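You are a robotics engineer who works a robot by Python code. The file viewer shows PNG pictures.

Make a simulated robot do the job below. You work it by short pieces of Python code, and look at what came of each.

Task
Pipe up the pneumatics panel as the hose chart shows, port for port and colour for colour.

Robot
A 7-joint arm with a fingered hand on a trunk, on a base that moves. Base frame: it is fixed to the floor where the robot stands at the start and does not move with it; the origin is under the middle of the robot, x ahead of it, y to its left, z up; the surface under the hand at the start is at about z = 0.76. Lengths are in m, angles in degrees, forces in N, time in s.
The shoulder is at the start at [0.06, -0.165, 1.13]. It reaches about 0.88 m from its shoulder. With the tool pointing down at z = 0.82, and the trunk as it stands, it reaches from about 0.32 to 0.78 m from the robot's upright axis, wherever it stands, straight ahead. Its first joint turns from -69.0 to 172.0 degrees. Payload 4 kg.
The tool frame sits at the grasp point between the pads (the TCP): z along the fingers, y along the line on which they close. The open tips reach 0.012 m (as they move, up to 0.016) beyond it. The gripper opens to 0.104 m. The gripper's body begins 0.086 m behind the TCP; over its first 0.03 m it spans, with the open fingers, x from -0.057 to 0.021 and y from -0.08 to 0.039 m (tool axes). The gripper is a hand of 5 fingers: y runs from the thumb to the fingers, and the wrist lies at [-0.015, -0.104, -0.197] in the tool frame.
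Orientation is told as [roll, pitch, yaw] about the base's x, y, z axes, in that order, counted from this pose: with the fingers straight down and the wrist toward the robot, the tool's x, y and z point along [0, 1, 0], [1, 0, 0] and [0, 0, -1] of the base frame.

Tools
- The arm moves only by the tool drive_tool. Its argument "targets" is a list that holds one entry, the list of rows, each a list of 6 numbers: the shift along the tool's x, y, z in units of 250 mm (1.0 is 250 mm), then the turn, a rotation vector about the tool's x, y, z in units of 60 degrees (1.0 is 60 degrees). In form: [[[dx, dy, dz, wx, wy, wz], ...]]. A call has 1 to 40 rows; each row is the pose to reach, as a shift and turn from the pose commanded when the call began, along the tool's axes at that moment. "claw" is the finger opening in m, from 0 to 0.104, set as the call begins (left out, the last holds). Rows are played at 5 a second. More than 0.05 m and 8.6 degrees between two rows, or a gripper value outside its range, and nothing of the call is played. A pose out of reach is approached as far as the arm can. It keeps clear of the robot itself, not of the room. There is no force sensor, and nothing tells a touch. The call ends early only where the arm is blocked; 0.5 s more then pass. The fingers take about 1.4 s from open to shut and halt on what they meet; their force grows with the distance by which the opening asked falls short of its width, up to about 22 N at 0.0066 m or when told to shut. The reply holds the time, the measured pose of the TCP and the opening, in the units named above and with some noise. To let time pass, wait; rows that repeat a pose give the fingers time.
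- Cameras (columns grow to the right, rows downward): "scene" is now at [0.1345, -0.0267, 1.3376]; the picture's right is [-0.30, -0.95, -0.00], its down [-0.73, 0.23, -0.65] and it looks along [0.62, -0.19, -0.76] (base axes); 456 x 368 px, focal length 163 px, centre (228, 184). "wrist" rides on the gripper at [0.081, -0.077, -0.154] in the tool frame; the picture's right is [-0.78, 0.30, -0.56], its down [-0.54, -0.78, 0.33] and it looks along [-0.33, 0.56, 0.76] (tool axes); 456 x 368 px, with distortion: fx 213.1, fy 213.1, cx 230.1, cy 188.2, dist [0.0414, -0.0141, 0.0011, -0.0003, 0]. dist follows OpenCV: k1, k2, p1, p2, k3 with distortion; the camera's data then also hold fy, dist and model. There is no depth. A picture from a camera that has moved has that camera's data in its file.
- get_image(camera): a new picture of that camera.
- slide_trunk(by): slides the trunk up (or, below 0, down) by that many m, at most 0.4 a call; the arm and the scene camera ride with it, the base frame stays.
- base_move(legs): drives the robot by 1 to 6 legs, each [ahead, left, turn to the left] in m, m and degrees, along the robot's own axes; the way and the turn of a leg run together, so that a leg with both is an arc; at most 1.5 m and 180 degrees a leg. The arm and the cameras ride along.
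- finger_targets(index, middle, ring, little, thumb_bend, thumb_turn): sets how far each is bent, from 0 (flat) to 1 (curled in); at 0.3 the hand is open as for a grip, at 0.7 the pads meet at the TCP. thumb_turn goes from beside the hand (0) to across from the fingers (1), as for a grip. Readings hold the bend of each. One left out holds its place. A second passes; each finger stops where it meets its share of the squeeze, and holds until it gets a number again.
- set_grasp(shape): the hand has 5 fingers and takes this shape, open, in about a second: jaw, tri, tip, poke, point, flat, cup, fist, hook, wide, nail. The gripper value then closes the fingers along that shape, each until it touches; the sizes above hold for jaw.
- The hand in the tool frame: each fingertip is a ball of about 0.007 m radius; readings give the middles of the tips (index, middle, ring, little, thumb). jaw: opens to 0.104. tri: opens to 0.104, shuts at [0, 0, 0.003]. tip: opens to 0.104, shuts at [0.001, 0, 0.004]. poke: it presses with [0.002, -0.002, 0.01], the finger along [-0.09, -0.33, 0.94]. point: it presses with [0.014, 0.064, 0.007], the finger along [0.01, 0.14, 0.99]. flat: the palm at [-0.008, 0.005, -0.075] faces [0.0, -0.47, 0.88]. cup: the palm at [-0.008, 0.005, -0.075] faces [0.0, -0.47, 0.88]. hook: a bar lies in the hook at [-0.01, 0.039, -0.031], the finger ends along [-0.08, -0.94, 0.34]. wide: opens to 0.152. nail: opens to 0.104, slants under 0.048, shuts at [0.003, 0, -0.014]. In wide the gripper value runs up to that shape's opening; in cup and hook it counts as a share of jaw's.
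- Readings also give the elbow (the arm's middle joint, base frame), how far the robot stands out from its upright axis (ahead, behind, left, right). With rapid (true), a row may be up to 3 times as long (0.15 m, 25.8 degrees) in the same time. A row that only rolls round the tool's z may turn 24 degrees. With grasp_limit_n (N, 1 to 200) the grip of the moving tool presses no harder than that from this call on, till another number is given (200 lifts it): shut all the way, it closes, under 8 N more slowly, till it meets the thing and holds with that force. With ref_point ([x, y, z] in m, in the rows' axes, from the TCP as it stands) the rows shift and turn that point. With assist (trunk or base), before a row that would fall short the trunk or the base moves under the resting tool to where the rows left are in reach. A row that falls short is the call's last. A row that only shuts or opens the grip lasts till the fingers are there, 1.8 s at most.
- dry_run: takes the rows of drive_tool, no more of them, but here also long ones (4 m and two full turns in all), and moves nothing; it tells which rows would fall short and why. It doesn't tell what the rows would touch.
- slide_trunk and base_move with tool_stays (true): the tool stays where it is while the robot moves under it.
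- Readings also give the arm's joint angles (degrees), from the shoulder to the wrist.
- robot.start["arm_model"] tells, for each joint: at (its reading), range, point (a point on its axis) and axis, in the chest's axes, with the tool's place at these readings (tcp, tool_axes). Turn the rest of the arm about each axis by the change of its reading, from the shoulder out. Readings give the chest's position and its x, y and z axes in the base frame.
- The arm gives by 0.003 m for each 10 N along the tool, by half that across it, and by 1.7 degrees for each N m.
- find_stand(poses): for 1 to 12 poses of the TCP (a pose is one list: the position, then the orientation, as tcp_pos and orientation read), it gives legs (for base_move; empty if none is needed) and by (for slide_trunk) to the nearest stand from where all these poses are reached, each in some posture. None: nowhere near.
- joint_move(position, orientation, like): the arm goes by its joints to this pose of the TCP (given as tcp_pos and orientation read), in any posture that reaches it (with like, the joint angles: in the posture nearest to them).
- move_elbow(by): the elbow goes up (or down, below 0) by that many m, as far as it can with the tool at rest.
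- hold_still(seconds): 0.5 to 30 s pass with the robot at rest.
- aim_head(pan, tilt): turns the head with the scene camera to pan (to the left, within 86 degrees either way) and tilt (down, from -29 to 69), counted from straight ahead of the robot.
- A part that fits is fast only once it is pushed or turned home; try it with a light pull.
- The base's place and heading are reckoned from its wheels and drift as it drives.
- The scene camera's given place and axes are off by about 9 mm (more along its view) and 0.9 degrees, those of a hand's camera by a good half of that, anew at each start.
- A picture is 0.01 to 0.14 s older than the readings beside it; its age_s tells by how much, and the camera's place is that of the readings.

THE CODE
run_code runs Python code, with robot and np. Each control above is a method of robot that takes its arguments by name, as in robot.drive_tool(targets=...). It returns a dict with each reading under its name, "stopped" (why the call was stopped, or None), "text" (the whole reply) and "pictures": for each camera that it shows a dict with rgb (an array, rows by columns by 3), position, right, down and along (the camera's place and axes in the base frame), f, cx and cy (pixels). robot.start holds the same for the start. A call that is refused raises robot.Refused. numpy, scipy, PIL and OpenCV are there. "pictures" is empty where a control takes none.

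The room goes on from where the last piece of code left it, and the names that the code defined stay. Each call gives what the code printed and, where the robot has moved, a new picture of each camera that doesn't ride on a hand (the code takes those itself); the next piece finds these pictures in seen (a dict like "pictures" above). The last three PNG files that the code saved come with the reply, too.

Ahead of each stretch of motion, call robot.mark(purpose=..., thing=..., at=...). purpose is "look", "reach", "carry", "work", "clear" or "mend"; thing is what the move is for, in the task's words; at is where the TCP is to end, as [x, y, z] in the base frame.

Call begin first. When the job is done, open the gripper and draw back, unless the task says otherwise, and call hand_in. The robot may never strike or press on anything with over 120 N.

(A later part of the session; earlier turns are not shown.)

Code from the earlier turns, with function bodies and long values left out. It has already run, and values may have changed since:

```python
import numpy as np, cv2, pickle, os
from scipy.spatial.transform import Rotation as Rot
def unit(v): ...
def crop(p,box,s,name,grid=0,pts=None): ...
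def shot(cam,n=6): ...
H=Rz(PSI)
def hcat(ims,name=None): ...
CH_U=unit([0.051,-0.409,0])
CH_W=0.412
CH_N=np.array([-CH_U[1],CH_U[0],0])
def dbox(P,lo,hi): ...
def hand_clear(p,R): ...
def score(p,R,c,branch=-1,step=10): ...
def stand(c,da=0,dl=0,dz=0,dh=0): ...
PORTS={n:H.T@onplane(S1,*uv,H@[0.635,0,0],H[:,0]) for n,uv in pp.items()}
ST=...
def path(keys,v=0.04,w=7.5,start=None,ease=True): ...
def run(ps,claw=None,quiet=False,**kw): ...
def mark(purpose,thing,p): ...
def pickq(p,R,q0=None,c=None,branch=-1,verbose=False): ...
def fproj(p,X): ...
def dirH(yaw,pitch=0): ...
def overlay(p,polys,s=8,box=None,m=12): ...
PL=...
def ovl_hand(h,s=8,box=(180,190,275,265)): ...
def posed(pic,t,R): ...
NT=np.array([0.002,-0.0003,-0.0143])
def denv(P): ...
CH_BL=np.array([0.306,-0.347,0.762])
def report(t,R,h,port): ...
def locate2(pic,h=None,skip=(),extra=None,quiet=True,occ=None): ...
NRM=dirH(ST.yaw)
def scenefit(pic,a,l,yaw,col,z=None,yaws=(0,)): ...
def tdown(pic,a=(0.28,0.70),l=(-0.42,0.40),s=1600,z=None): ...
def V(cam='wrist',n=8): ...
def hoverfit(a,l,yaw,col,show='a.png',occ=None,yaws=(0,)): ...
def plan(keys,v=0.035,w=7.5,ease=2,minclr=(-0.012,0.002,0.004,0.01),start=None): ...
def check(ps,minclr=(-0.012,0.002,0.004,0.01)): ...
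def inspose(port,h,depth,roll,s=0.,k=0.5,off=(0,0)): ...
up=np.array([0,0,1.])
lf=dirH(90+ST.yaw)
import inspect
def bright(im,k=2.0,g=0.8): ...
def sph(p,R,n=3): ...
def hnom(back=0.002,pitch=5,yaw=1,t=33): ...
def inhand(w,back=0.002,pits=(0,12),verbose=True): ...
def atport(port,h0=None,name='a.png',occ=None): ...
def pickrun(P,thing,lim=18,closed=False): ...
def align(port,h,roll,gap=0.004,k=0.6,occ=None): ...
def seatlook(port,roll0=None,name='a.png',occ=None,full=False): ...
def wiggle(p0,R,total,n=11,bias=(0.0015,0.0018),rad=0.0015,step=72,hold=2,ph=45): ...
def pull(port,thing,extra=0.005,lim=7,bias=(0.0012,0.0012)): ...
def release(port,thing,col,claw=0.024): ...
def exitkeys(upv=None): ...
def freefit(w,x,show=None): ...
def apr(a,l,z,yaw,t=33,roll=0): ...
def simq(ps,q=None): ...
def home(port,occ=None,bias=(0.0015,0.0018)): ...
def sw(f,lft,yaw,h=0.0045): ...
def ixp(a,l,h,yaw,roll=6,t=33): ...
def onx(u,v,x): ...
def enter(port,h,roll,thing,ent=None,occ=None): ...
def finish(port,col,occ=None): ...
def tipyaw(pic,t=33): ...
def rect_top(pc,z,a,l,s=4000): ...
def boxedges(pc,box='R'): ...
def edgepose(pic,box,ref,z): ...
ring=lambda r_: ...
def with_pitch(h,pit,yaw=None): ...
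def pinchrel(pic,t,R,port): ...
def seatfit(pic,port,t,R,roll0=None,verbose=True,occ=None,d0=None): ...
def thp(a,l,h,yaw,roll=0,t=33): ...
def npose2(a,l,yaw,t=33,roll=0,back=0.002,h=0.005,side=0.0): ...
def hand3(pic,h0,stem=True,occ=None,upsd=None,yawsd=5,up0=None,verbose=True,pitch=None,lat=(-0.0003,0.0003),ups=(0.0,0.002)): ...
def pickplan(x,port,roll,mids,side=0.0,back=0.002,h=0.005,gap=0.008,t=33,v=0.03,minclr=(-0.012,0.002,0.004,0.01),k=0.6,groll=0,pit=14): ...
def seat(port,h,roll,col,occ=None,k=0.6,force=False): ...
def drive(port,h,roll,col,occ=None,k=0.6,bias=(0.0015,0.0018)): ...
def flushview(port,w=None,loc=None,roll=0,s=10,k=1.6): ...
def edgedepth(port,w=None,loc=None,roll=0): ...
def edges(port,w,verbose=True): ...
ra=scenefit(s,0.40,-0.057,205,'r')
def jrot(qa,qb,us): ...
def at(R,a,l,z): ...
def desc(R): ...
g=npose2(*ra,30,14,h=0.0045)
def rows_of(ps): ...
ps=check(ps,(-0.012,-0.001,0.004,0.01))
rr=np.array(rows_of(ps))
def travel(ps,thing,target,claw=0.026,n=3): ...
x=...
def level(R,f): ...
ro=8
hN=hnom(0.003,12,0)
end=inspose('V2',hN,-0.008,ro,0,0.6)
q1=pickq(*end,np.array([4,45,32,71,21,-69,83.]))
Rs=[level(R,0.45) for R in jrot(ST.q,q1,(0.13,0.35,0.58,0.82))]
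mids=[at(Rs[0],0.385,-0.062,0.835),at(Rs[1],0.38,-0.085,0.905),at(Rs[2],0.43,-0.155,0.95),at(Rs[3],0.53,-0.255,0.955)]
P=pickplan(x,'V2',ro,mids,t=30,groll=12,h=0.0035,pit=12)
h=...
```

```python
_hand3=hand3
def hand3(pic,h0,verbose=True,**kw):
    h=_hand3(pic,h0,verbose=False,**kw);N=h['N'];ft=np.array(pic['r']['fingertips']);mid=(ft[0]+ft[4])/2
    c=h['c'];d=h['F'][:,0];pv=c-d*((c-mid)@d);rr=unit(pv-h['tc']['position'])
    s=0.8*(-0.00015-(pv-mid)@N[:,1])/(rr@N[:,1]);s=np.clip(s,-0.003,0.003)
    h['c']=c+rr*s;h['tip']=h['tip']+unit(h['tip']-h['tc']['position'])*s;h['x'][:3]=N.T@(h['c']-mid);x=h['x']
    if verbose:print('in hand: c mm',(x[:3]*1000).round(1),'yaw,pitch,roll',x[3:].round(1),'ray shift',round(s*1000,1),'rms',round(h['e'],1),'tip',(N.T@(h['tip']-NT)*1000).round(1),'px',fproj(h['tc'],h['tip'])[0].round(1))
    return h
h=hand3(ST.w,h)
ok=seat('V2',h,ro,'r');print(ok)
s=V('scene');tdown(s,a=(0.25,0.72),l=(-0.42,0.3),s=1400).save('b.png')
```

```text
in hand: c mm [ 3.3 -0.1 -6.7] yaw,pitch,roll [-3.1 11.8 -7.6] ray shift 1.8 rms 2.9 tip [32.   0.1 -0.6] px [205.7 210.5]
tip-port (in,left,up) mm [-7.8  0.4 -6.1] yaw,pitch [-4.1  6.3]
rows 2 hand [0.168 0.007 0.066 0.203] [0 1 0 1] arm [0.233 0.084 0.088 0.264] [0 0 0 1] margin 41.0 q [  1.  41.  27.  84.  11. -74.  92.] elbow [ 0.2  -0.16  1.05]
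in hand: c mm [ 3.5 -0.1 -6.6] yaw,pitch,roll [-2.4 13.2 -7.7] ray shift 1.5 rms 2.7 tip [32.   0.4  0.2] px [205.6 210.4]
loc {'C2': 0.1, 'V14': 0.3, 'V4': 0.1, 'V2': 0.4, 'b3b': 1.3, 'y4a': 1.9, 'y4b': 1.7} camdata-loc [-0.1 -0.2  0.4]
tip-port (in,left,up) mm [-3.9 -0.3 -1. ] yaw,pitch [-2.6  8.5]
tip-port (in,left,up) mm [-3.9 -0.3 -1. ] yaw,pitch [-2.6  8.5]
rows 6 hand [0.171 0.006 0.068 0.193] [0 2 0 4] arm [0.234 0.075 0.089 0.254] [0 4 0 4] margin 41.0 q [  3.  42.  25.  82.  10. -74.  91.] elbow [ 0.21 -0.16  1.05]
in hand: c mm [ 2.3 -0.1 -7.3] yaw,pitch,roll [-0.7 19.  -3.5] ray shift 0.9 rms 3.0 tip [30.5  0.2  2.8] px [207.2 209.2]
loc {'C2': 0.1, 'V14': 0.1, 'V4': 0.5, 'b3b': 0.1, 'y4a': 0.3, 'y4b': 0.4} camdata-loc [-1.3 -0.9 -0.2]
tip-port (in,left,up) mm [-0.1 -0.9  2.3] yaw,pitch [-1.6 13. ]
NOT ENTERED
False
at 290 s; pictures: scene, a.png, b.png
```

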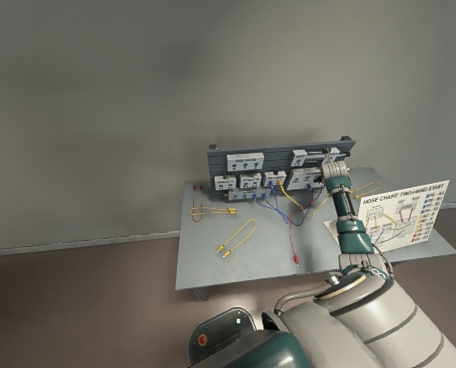

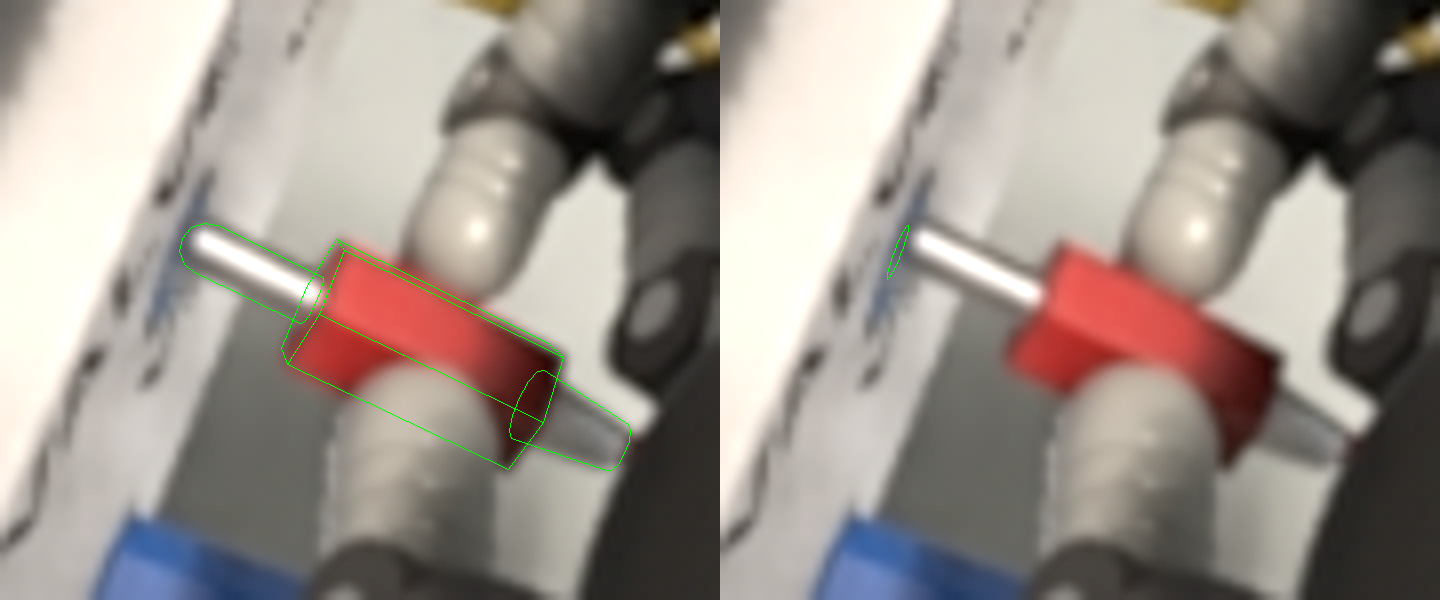

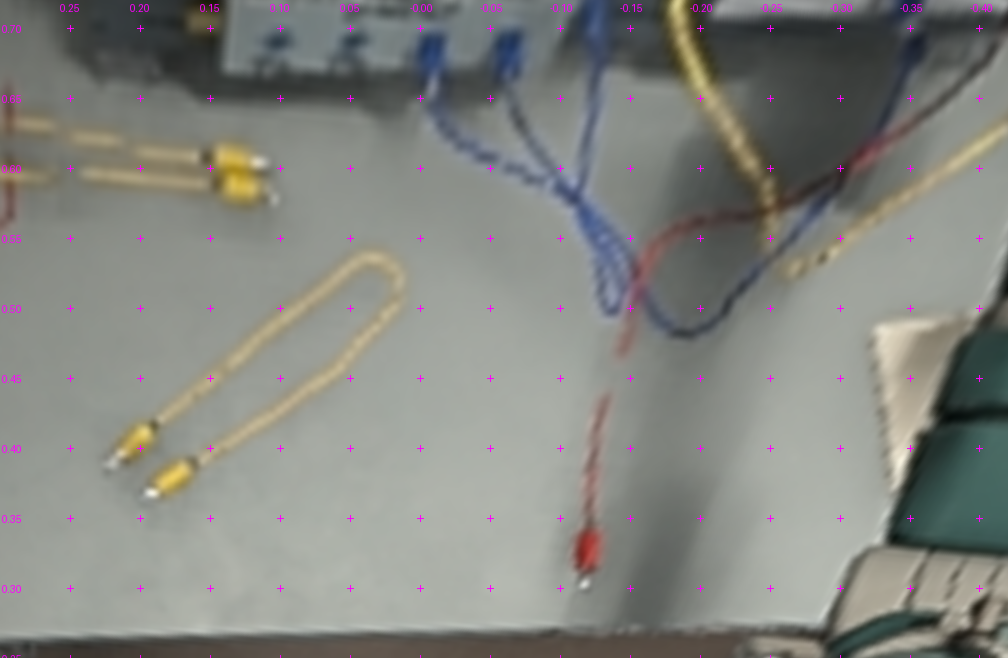

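```python
def entrylook(port,h,occ=None):
    w=V();h2=hand3(w,h,stem=False,occ=occ);t,R=locate2(w,h2,skip=(port,),occ=occ);e=report(t,R,h2,port);ST.w=w;ST.loc=(t,R);ST.h2=h2
    pc=posed(w,t,R);b_=np.radians(np.arange(24)*15);rg=fproj(pc,H@PORTS[port]+np.outer(np.cos(b_),lf)*0.003+np.outer(np.sin(b_),up)*0.003)
    hcat([bright(ovl_hand(h2,8,(185,180,275,255)),1.2),bright(overlay(w,[(0,rg)],8,(185,180,275,255)),1.2)],'a.png');return e,h2
def retry(port,dl,dz,h,occ=None,fwd=0.001):
    over=max(0.002,(ST.cp-ST.loc[0])@NRM);p0=ST.cp.copy();c_=lf*dl+up*dz;b=over+0.0035
    mark('mend','plug: line its nose up with %s again'%port,p0+c_+NRM*fwd)
    run([(p0+c_*u+NRM*d,ST.cR) for u,d in((0,-b*0.6),(0.1,-b),(0.7,-b),(1,-b),(1,-b*0.65),(1,-b*0.3),(1,fwd*0.5),(1,fwd),(1,fwd))],quiet=True)
    return entrylook(port,h,occ)
e,h2=retry('V2',0.0005,-0.0045,ST.h2)
```

```text
in hand: c mm [ 2.3 -0.1 -5.3] yaw,pitch,roll [-1.2 19.6 -3.8] ray shift 0.1 rms 3.0 tip [29.8  0.8  4.4] px [207.7 209.1]
loc {'V4': 0.0, 'y4a': 0.3, 'y4b': 0.2} camdata-loc [-0.1 -0.1 -0.3]
tip-port (in,left,up) mm [2.4 0.3 0.7] yaw,pitch [-2.  13.7]
at 292 s; pictures: scene, a.png
```

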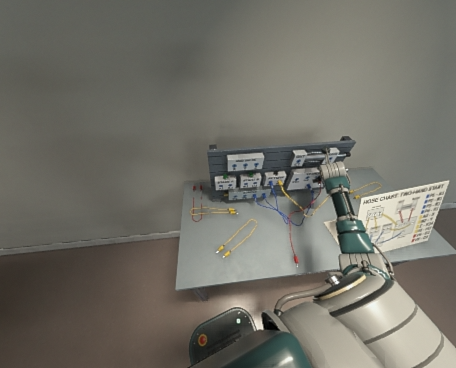

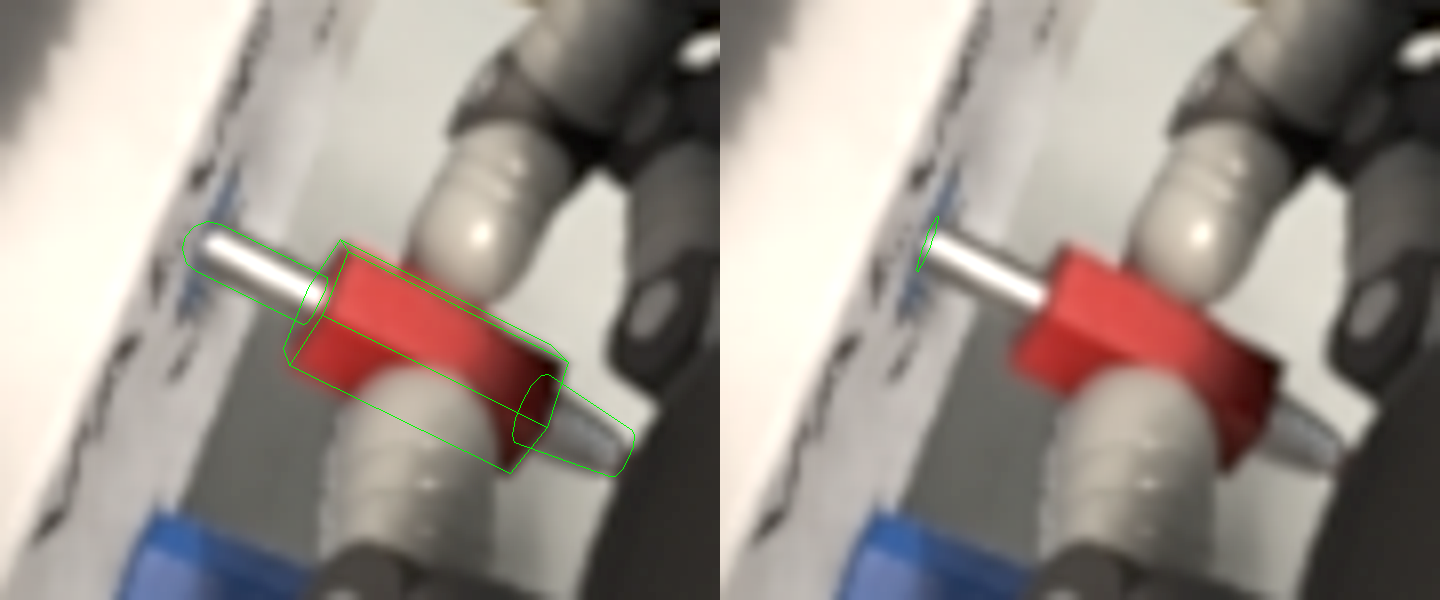

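```python
def resync(e,h):
    """nose in the bore: put the plug's tip on the port's axis (along the line of sight) and take the measured pose"""
    t,R=ST.loc;over=max(0,(ST.cp-t)@NRM);ST.cp,ST.cR=t+NRM*over,R
    g=dict(h);rr=unit(h['tip']-h['tc']['position']);s=-0.7*e[2]/(R@rr)[2];g['tip']=h['tip']+rr*s;g['c']=h['c']+rr*s*0.6;return g
h=resync(e,h2)
mark('work','push the red plug into V2',inspose('V2',h,0.0151,ro,1,1)[0])
ok=drive('V2',h,ro,'r',k=0.72);print(ok);edges('V2',ST.w)
s=V('scene');tdown(s,a=(0.25,0.72),l=(-0.42,0.3),s=1400).save('b.png')
```

```text
rows 16 hand [0.168 0.003 0.074 0.186] [ 0 14  1 14] arm [0.232 0.066 0.088 0.246] [ 6 15  2 15] margin 43.0 q [  6.  41.  24.  79.   8. -69.  95.] elbow [ 0.21 -0.15  1.05]
loc {'V4': 0.0, 'y4a': 0.1, 'y4b': 0.2} camdata-loc [-0.4 -0.2 -0.4]
V2 depth mm 14.7 side 0.2 yaw,pitch,roll [-1.  -1.4  5.3] rms 2.2
tips rel plug centre (ahead,left,up) mm [3.  0.2 6.5]
overshoot 5.0
loc {'C2': 0.0, 'V4': 0.1, 'y4a': 0.2, 'y4b': 0.1} camdata-loc [-1.5  0.1 -0.2]
V2 depth mm 14.8 side 0.3 yaw,pitch,roll [-0.8  0.8  5.4] rms 2.0
tips rel plug centre (ahead,left,up) mm [ 1.2 -0.2  7.6]
pull load mm 2.6
True
V2 W134 front, rear (chroma), front (luma) (np.float64(-0.3), np.float64(-25.9), np.float64(0.1))
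at 297 s; pictures: scene, a.png, b.png
```

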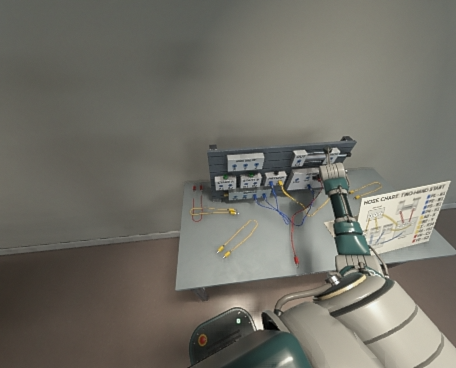

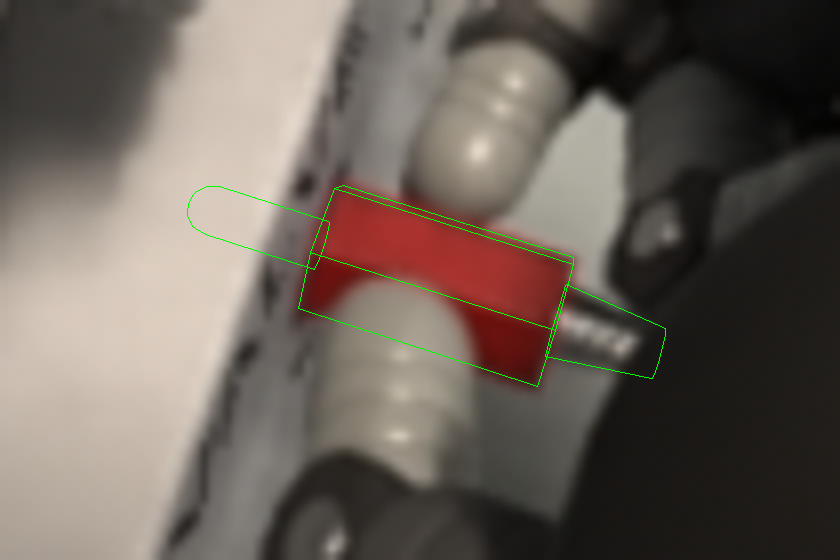

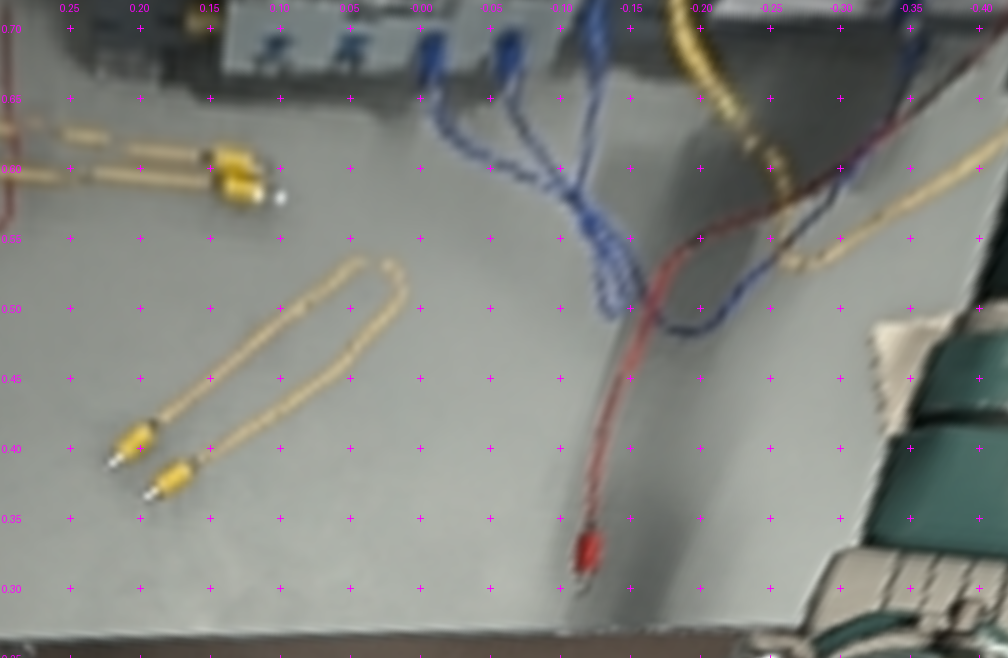

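```python
x1=scenefit(s,0.327,-0.12,175,'r')
def reachplan(x,groll,pos,qlike,us=(0.2,0.42,0.64,0.85),t=None,exitup=None,v=0.035,h=0.005,minclr=(-0.012,-0.001,0.004,0.01)):
    t=t or (33 if groll==0 else 30)
    g=npose2(*x,t,groll,h=h);hv=(g[0]+[0,0,0.024]+dirH(x[2]+90)*(0.004 if groll==0 else 0.001)-dirH(x[2])*0.001,g[1])
    q1=pickq(*hv,np.array(qlike,float));print('goal q',q1.round())
    Rs=jrot(ST.q,q1,us);print([desc(R) for R in Rs])
    ks=exitkeys(exitup)+[at(R,*p) for R,p in zip(Rs,pos)]+[hv]
    ps=path(ks[:1],v=0.007,ease=False);ps+=path(ks[1:],v=v,w=8,ease=2,start=ps[-1])
    return check(ps,minclr),g
release('V2','red plug in V2','r',claw=0.023)
ps,g=reachplan(x1,0,[(0.53,-0.24,0.99),(0.43,-0.17,0.965),(0.35,-0.125,0.90),(0.325,-0.12,0.835)],[0,55,-15,90,70,-80,-40])
if ST.ok:
    travel(ps,'other plug of the red hose',g[0]);x=hoverfit(*x1,'r')
```

```text
scene fit [  0.3254  -0.1192 172.6144] rms 2.6
goal q [-14.  60. -14.  69. 111. -83. -86.]
[array([ 39., -21.,  14.]), array([ 88., -23.,  30.]), array([128.,  -9.,  34.]), array([157.,   2.,  18.])]
rows 31 hand [0.023 0.008 0.033 0.196] [30  0  5  0] arm [0.113 0.076 0.033 0.256] [30  0 30  0] margin 17.0 q [-15.  46.   9.  69.  89. -98. -83.] elbow [ 0.14 -0.19  1.07]
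t 305.0 tcpH [ 0.3209 -0.1228  0.7762] err mm [-0.9 -0.4  0.1] deg [-0.13 -0.19 -0.11] open 0.0251 q [-15.  46.  10.  69.  89. -98. -83.] elbowH [ 0.137 -0.187  1.066] chest [0.0625, 0.1876, 1.2987] stopped None
   tips [0.0015, 0.0195, -0.0127] [0.0021, -0.0208, -0.0147] arm clr [0.114 0.127 0.033 0.344]
hover fit [  0.3251  -0.119  172.5762  -2.5516] rms 2.3
at 305 s; pictures: scene, a.png
```

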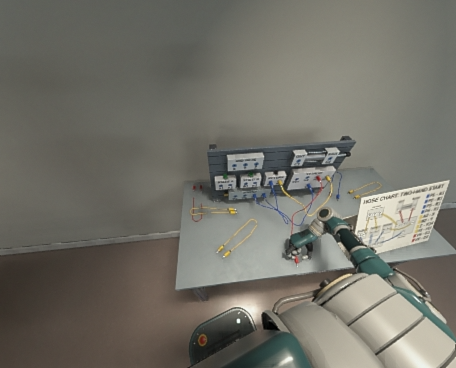

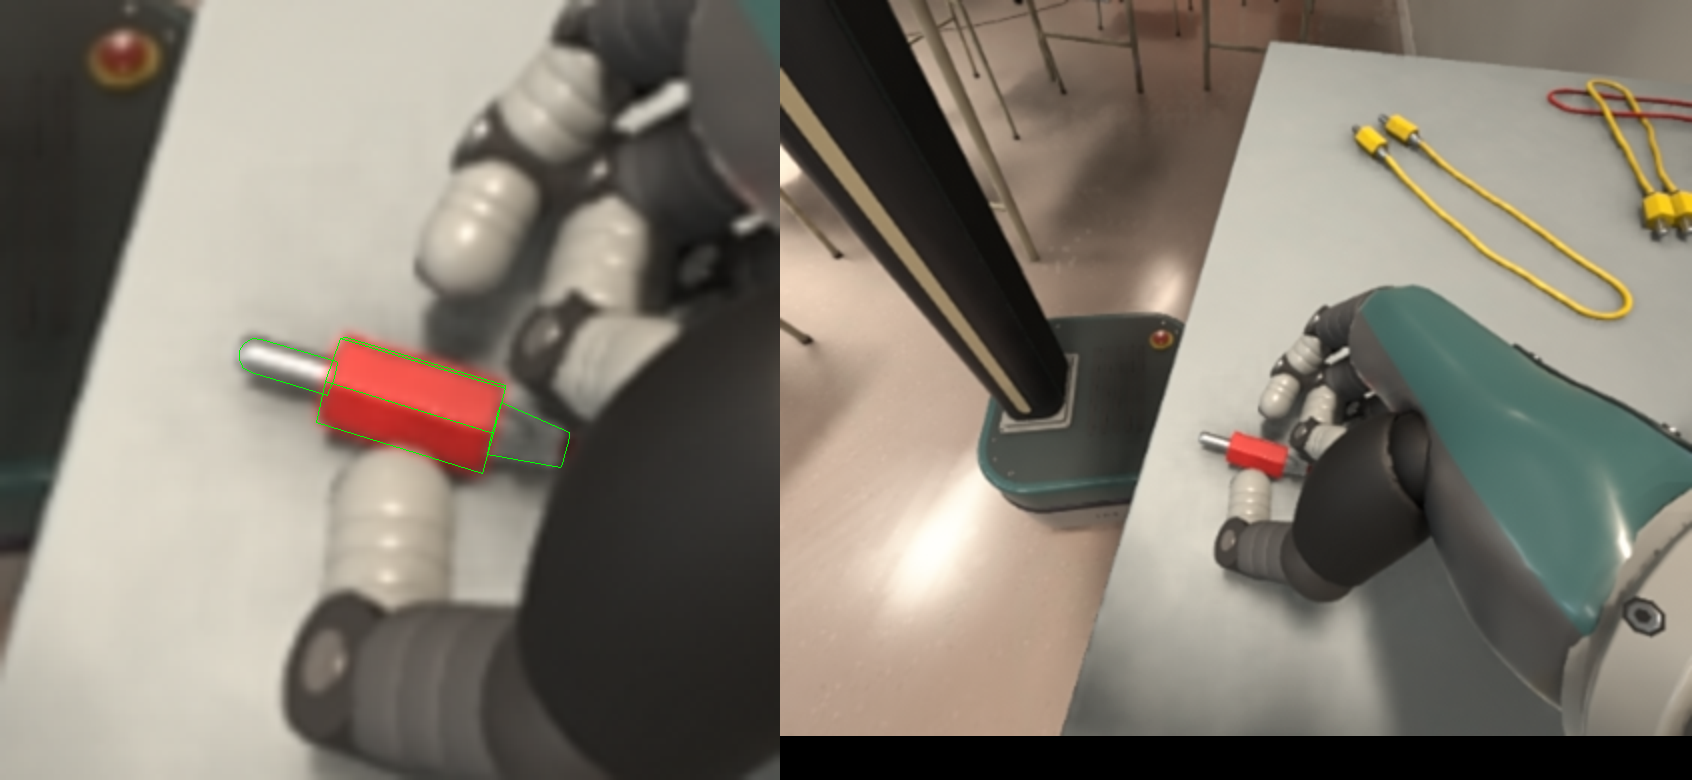

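```python
def carrymids(x,groll,port,roll,pos,qlike,us=(0.13,0.35,0.58,0.82),lev=0.45,pit=12):
    end=inspose(port,hnom(0.003,pit,0),-0.008,roll,0,0.6);q1=pickq(*end,np.array(qlike,float));print('goal q',q1.round())
    Rs=[level(R,lev) for R in jrot(ST.q,q1,us)];print([desc(R) for R in Rs])
    return [at(R,*p) for R,p in zip(Rs,pos)]
def seat(port,h,roll,col,occ=None,k=0.6,force=False,low=0.0014):
    nm={'b':'blue','y':'yellow','r':'red'}[col]
    e=report(ST.cp,ST.cR,h,port)
    if (np.hypot(e[1],e[2]+low)>0.002 or e[0]<-0.009) and not force:
        ps=plan([inspose(port,h,-0.004,roll,0,k,off=(0,-low))],v=0.005,w=3)
        if not ST.ok:return False
        run(ps,quiet=True);h=atport(port,h,occ=occ);e=report(ST.cp,ST.cR,h,port)
    if np.hypot(e[1],e[2]+low)>0.0035 or e[0]>-0.001:print('OFF AXIS');return False
    ds=[d for d in(-0.005,-0.003,-0.001,0.0015,0.0035,0.0042,0.0042) if d>e[0]+0.0005]
    ps=check([inspose(port,h,d,roll,0,k,off=(0,-low)) for d in ds],minclr=(-0.012,0.0,0.004,0.01))
    if not ST.ok:return False
    mark('work','push the %s plug into %s'%(nm,port),inspose(port,h,0.0151,roll,1,1)[0])
    run(ps,claw=0.0,grasp_limit_n=22,quiet=True);ST.h=h
    e,h2=entrylook(port,h,occ);ST.ee=e
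    if e[0]<0.0018:print('NOT ENTERED');return False
    return drive(port,h,roll,col,occ,k)
ro=8
mids=carrymids(x,0,'C2',ro,[(0.335,-0.122,0.84),(0.37,-0.135,0.93),(0.44,-0.185,1.01),(0.535,-0.265,1.05)],[0,50,25,95,15,-90,93])
P=pickplan(x,'C2',ro,mids,h=0.0045,pit=14)
if ST.ok and ST.qend[5]<0 and pickrun(P,'red hose plug to port C2'):h=atport('C2')
```

```text
goal q [ -4.  58.  26.  91.  25. -84. 100.]
[array([157.,   2.,  18.]), array([126.,  -4.,  41.]), array([ 86., -14.,  39.]), array([ 33., -14.,  17.])]
rows 32 hand [-0.002  0.034  0.041  0.202] [ 1 31  3 31] arm [0.089 0.124 0.039 0.263] [ 1  1  3 31] margin 15.0 q [ -8.  63.  24.  90.  30. -83. 104.] elbow [ 0.19 -0.24  1.15]
closed to 0.0118
lifted 0.0112
t 314.1 tcpH [ 0.615  -0.3017  1.0342] err mm [ 2.3 -1.5  1.5] deg [ 0.1  -0.1  -0.05] open 0.0074 q [ -6.  61.  24.  91.  29. -84. 103.] elbowH [ 0.193 -0.23   1.141] chest [0.062, 0.1869, 1.3003] stopped None
   tips [0.003, 0.0102, -0.0128] [0.0021, -0.0142, -0.0136] arm clr [0.326 0.136 0.162 0.264]
in hand: c mm [ 2.4 -0.   1.2] yaw,pitch,roll [  5.6  13.9 -19.2] ray shift -0.8 rms 4.4 tip [30.4  4.3  7.3] px [205.3 210.8]
loc {'C2': 0.2, 'V14': 0.2, 'V4': 0.1, 'y4a': 0.4, 'y4b': 0.4} camdata-loc [ 0.5 -0.8 -0.9]
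tip-port (in,left,up) mm [-7.3  3.4  2.2] yaw,pitch [4.  9.1]
at 314 s; pictures: scene, a.png
```

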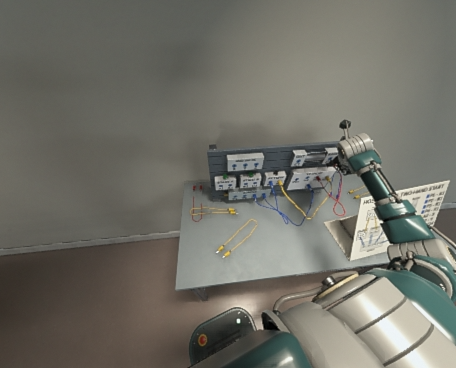

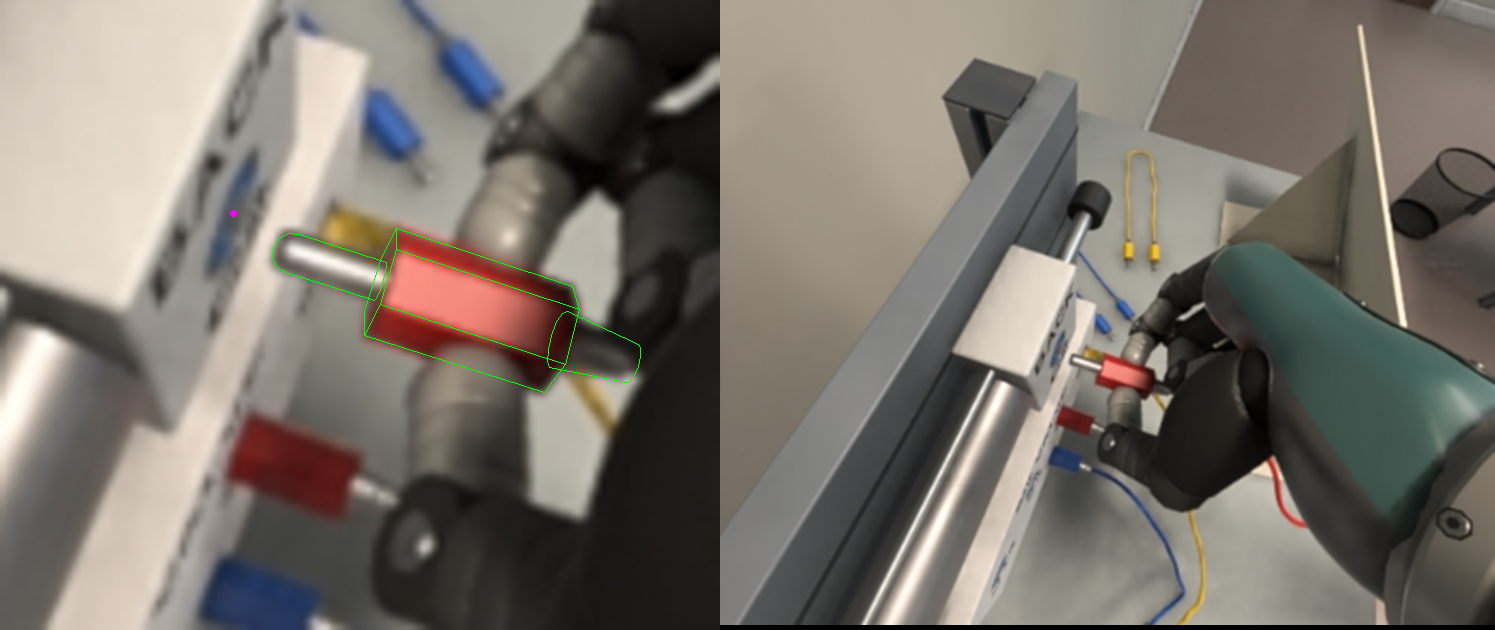

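```python
ST.col='r'
_hand3b=hand3
def othercol(pic,col):
    x=pic['rgb'].astype(float);r,g,b=x[...,0],x[...,1],x[...,2]
    M={'b':(b-r>22),'y':(g-b>25)&(r-g<0.45*(r-b)),'r':(r-g>30)&(r-g>0.7*(r-b))}
    m=np.zeros(r.shape,bool)
    for k in M:
        if k!=col:m|=cv2.morphologyEx(M[k].astype(np.uint8),cv2.MORPH_OPEN,np.ones((2,2),np.uint8))>0
    return (cv2.dilate(m.astype(np.uint8),np.ones((3,3),np.uint8))>0)
def hand3(pic,h0,occ=None,**kw):
    o=othercol(pic,ST.col);return _hand3b(pic,h0,occ=o if occ is None else o|occ,**kw)
h=hand3(ST.w,h)
ok=seat('C2',h,ro,'r');print(ok)
if ok:edges('C2',ST.w)
s=V('scene');crop(s,(170,110,400,290),5,'b.png')
```

```text
in hand: c mm [ 2.3 -0.1  1.1] yaw,pitch,roll [  4.8  12.6 -19.4] ray shift -1.0 rms 3.4 tip [30.5  3.9  6.6] px [205.4 210.7]
tip-port (in,left,up) mm [-7.3  3.1  1.5] yaw,pitch [3.4 7.7]
rows 2 hand [0.277 0.029 0.085 0.197] [1 1 0 1] arm [0.325 0.127 0.158 0.257] [1 1 1 1] margin 31.0 q [ -4.  61.  22.  89.  27. -84. 105.] elbow [ 0.2  -0.23  1.14]
in hand: c mm [ 2.3 -0.   1.3] yaw,pitch,roll [  5.   12.9 -19.8] ray shift -0.7 rms 3.3 tip [30.4  4.1  6.9] px [205.3 210.7]
loc {'C2': 0.1, 'V14': 0.1, 'V4': 0.1, 'y4a': 0.3, 'y4b': 0.5} camdata-loc [-0.7  0.4 -0.7]
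tip-port (in,left,up) mm [-4.   0.7 -1.3] yaw,pitch [2.  8.3]
tip-port (in,left,up) mm [-4.   0.7 -1.3] yaw,pitch [2.  8.3]
rows 6 hand [0.277 0.021 0.086 0.189] [0 4 0 4] arm [0.325 0.121 0.157 0.248] [0 4 4 4] margin 31.0 q [ -2.  62.  19.  87.  27. -83. 105.] elbow [ 0.21 -0.23  1.14]
in hand: c mm [ 1.7 -0.   1.5] yaw,pitch,roll [  6.3  16.  -25.9] ray shift -0.7 rms 2.9 tip [28.8  4.8  9.5] px [206.8 210.5]
loc {'V14': 0.1, 'V4': 0.4, 'y4a': 0.4, 'y4b': 0.4} camdata-loc [-0.8 -0.4 -0.8]
tip-port (in,left,up) mm [2.9 0.4 0.5] yaw,pitch [ 2.5 11.3]
rows 16 hand [0.278 0.004 0.092 0.186] [ 0 15  1 14] arm [0.317 0.117 0.154 0.246] [ 2 15  5 15] margin 34.0 q [  0.  61.  19.  87.  26. -78. 106.] elbow [ 0.21 -0.23  1.14]
loc {'V14': 0.3, 'V4': 0.3} camdata-loc [-0.5 -1.2 -0.6]
C2 depth mm 10.0 side -0.3 yaw,pitch,roll [  2.2  -1.8 -18.8] rms 2.9
tips rel plug centre (ahead,left,up) mm [ 0.5 -1.8 -0.3]
overshoot 9.2
NOT HOME
False
at 322 s; pictures: scene, a.png, b.png
```

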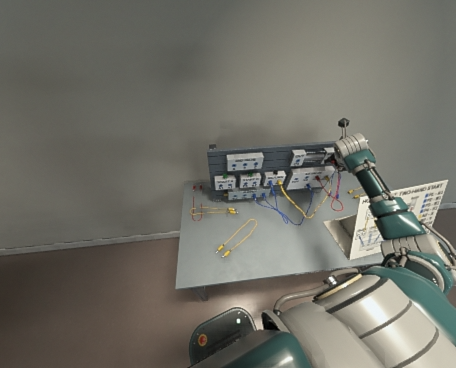

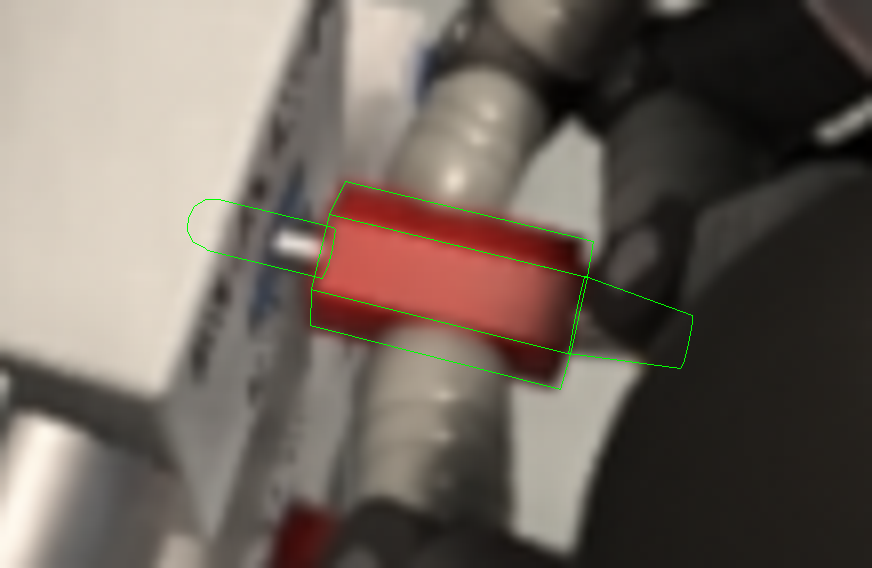

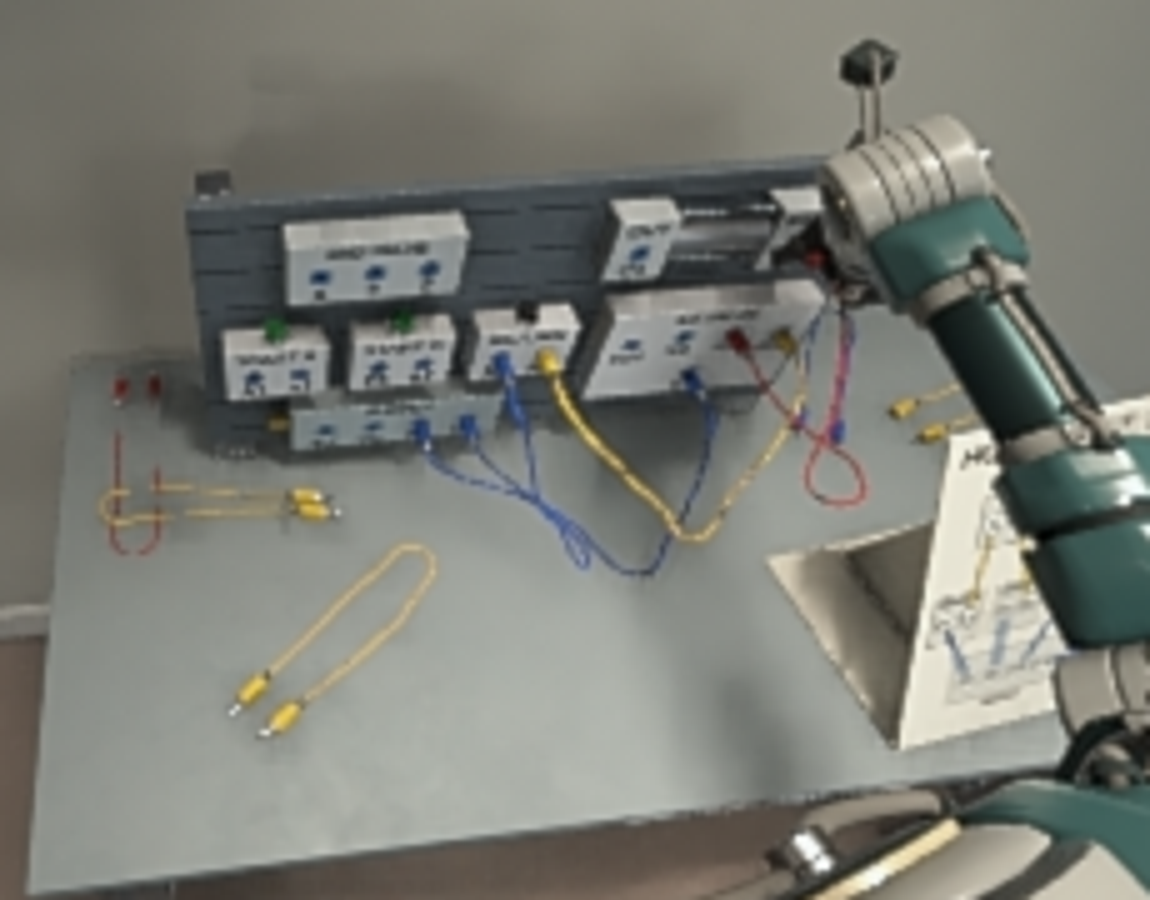

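```python
def more(port,col,fwd=0.002,occ=None,n=7):
    nm={'b':'blue','y':'yellow','r':'red'}[col];xs_=ST.xs
    bias=(np.clip(np.radians(xs_[2])*0.028*1.5+xs_[1]*-1.5,-0.003,0.003),np.clip(np.radians(xs_[3])*0.02,-0.001,0.001)+0.0005) if ST.bias is None else ST.bias
    print('bias',np.round(bias,4))
    run(wiggle(ST.cp.copy(),ST.cR,fwd,n=n,bias=bias,rad=0.0018,hold=1),quiet=True);xs_,e=seatlook(port,xs_[4],occ=occ);print('overshoot',round((ST.cp-ST.loc[0])@NRM*1000,1))
    if xs_[0]<0.0143 or e[0]>0.0065:print('NOT HOME');return False
    xs_,e=pull(port,'check the %s plug in %s with a light pull'%(nm,port),bias=(0.0012+bias[0]*0.7,0.0012));print('pull load mm',round((ST.loc[0]-ST.cp)@NRM*1000,1));edges(port,ST.w)
    return xs_[0]>0.0141
ST.bias=(0.003,0.0003)
ok=more('C2','r',0.003);print(ok)
```

```text
bias [0.003  0.0003]
loc {'V14': 0.2, 'V4': 0.4} camdata-loc [-1.8 -0.2 -0.6]
C2 depth mm 14.8 side 0.3 yaw,pitch,roll [ -0.1  -2.2 -18.2] rms 2.5
tips rel plug centre (ahead,left,up) mm [ 0.9  1.  -0.5]
overshoot 7.2
loc {'V14': 0.1, 'V4': 0.2} camdata-loc [-1.6  0.1 -0.4]
C2 depth mm 15.1 side -0.1 yaw,pitch,roll [ -0.2  -0.2 -17.9] rms 2.7
tips rel plug centre (ahead,left,up) mm [-1.5  1.1  0.2]
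pull load mm 1.8
C2 W143 front, rear (chroma), front (luma) (np.float64(0.2), np.float64(-26.5), np.float64(-0.2))
True
at 325 s; pictures: scene, a.png
```

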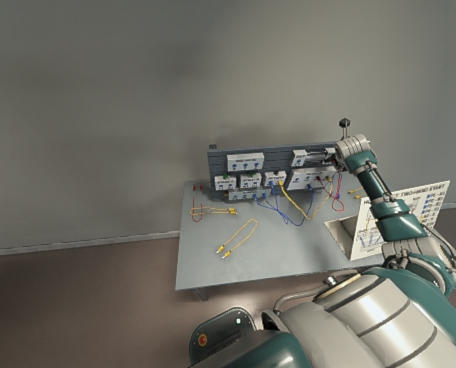

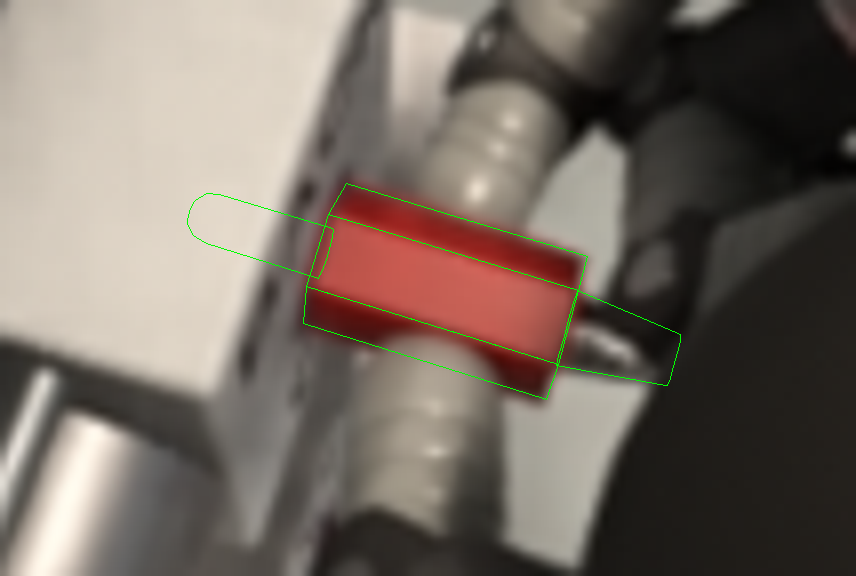

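```python
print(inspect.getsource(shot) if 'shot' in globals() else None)
_denv=denv
def denv(P):
    D=_denv(P)
    Q=(P-CH_BL)@np.array([CH_U,CH_N,[0,0,1]]).T
    D[2]=np.minimum(D[2],np.minimum(dbox(Q,[0.07,0.08,0],[CH_W-0.07,0.16,0.21]),dbox(Q,[0,0,-0.012],[CH_W,0.195,-0.008])))
    D[1]=np.minimum(D[1],np.minimum(dbox(P,[0.684,0.191,0.76],[0.716,0.222,1.108]),dbox(P,[0.694,-0.40,0.76],[0.727,-0.369,1.108])))
    D[3]=0.842-0.014*(P[:,1]-0.25)-P[:,0]
    return D
print(PL['b3a'],PL['b3b'],PL['y4a'],PL['y4b'])
c0=ST.ch;print(H.T@c0[0])
gb=npose2(*PL['b3b'][:2],145);gy=npose2(*PL['y4b'][:2],108,30,10)
print(hand_clear(*gb),hand_clear(*gy))
for nm,g in(('b3',gb),('y4',gy)):
    res=[]
    for da in(0,0.06,0.12,0.18):
        for dl in(-0.45,-0.55,-0.65,-0.75,-0.85,-0.95):
            for dz in(-0.06,0,0.06):
                for dh in(0,-15,15):
                    sc,q=score(*g,stand(c0,da,dl,dz,dh),step=15)
                    if sc>0:res.append((round(sc),da,dl,dz,dh,q.round()))
    res.sort(key=lambda r:-(min(r[0],35)+r[2]*20-abs(r[3])*50-abs(r[4])*0.1-r[1]*10));print(nm);[print('  ',r) for r in res[:8]]
```

```text
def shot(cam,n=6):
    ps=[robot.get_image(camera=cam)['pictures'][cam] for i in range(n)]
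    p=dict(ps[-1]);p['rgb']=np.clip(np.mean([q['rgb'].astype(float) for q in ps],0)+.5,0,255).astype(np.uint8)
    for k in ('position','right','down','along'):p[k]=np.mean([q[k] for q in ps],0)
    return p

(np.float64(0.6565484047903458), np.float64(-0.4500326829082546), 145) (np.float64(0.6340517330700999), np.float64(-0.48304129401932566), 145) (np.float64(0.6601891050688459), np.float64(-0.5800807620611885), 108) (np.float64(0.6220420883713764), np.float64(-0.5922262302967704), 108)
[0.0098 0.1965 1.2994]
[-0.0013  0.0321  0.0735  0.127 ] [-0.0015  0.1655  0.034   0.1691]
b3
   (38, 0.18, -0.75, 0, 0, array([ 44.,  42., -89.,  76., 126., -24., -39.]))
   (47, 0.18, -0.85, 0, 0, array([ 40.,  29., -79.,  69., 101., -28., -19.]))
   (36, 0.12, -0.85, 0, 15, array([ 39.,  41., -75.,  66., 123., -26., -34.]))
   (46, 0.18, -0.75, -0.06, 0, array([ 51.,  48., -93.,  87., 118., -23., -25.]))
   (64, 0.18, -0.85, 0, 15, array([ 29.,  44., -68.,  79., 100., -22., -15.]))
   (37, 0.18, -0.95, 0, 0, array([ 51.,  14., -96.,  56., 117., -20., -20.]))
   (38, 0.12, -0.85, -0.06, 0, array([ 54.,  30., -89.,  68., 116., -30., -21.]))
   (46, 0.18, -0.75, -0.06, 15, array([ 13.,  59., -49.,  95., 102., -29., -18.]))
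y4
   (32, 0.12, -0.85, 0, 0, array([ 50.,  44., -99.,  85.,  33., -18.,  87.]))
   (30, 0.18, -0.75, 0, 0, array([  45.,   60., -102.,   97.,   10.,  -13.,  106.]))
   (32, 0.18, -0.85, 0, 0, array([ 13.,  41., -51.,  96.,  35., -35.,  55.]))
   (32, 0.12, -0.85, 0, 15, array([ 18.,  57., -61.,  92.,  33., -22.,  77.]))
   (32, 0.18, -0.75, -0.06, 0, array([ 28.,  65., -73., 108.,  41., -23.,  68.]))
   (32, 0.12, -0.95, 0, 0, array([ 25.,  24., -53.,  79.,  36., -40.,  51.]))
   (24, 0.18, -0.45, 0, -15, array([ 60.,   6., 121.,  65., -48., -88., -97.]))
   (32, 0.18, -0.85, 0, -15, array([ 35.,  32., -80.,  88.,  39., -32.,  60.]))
at 325 s; pictures: none, as the robot has not moved
```

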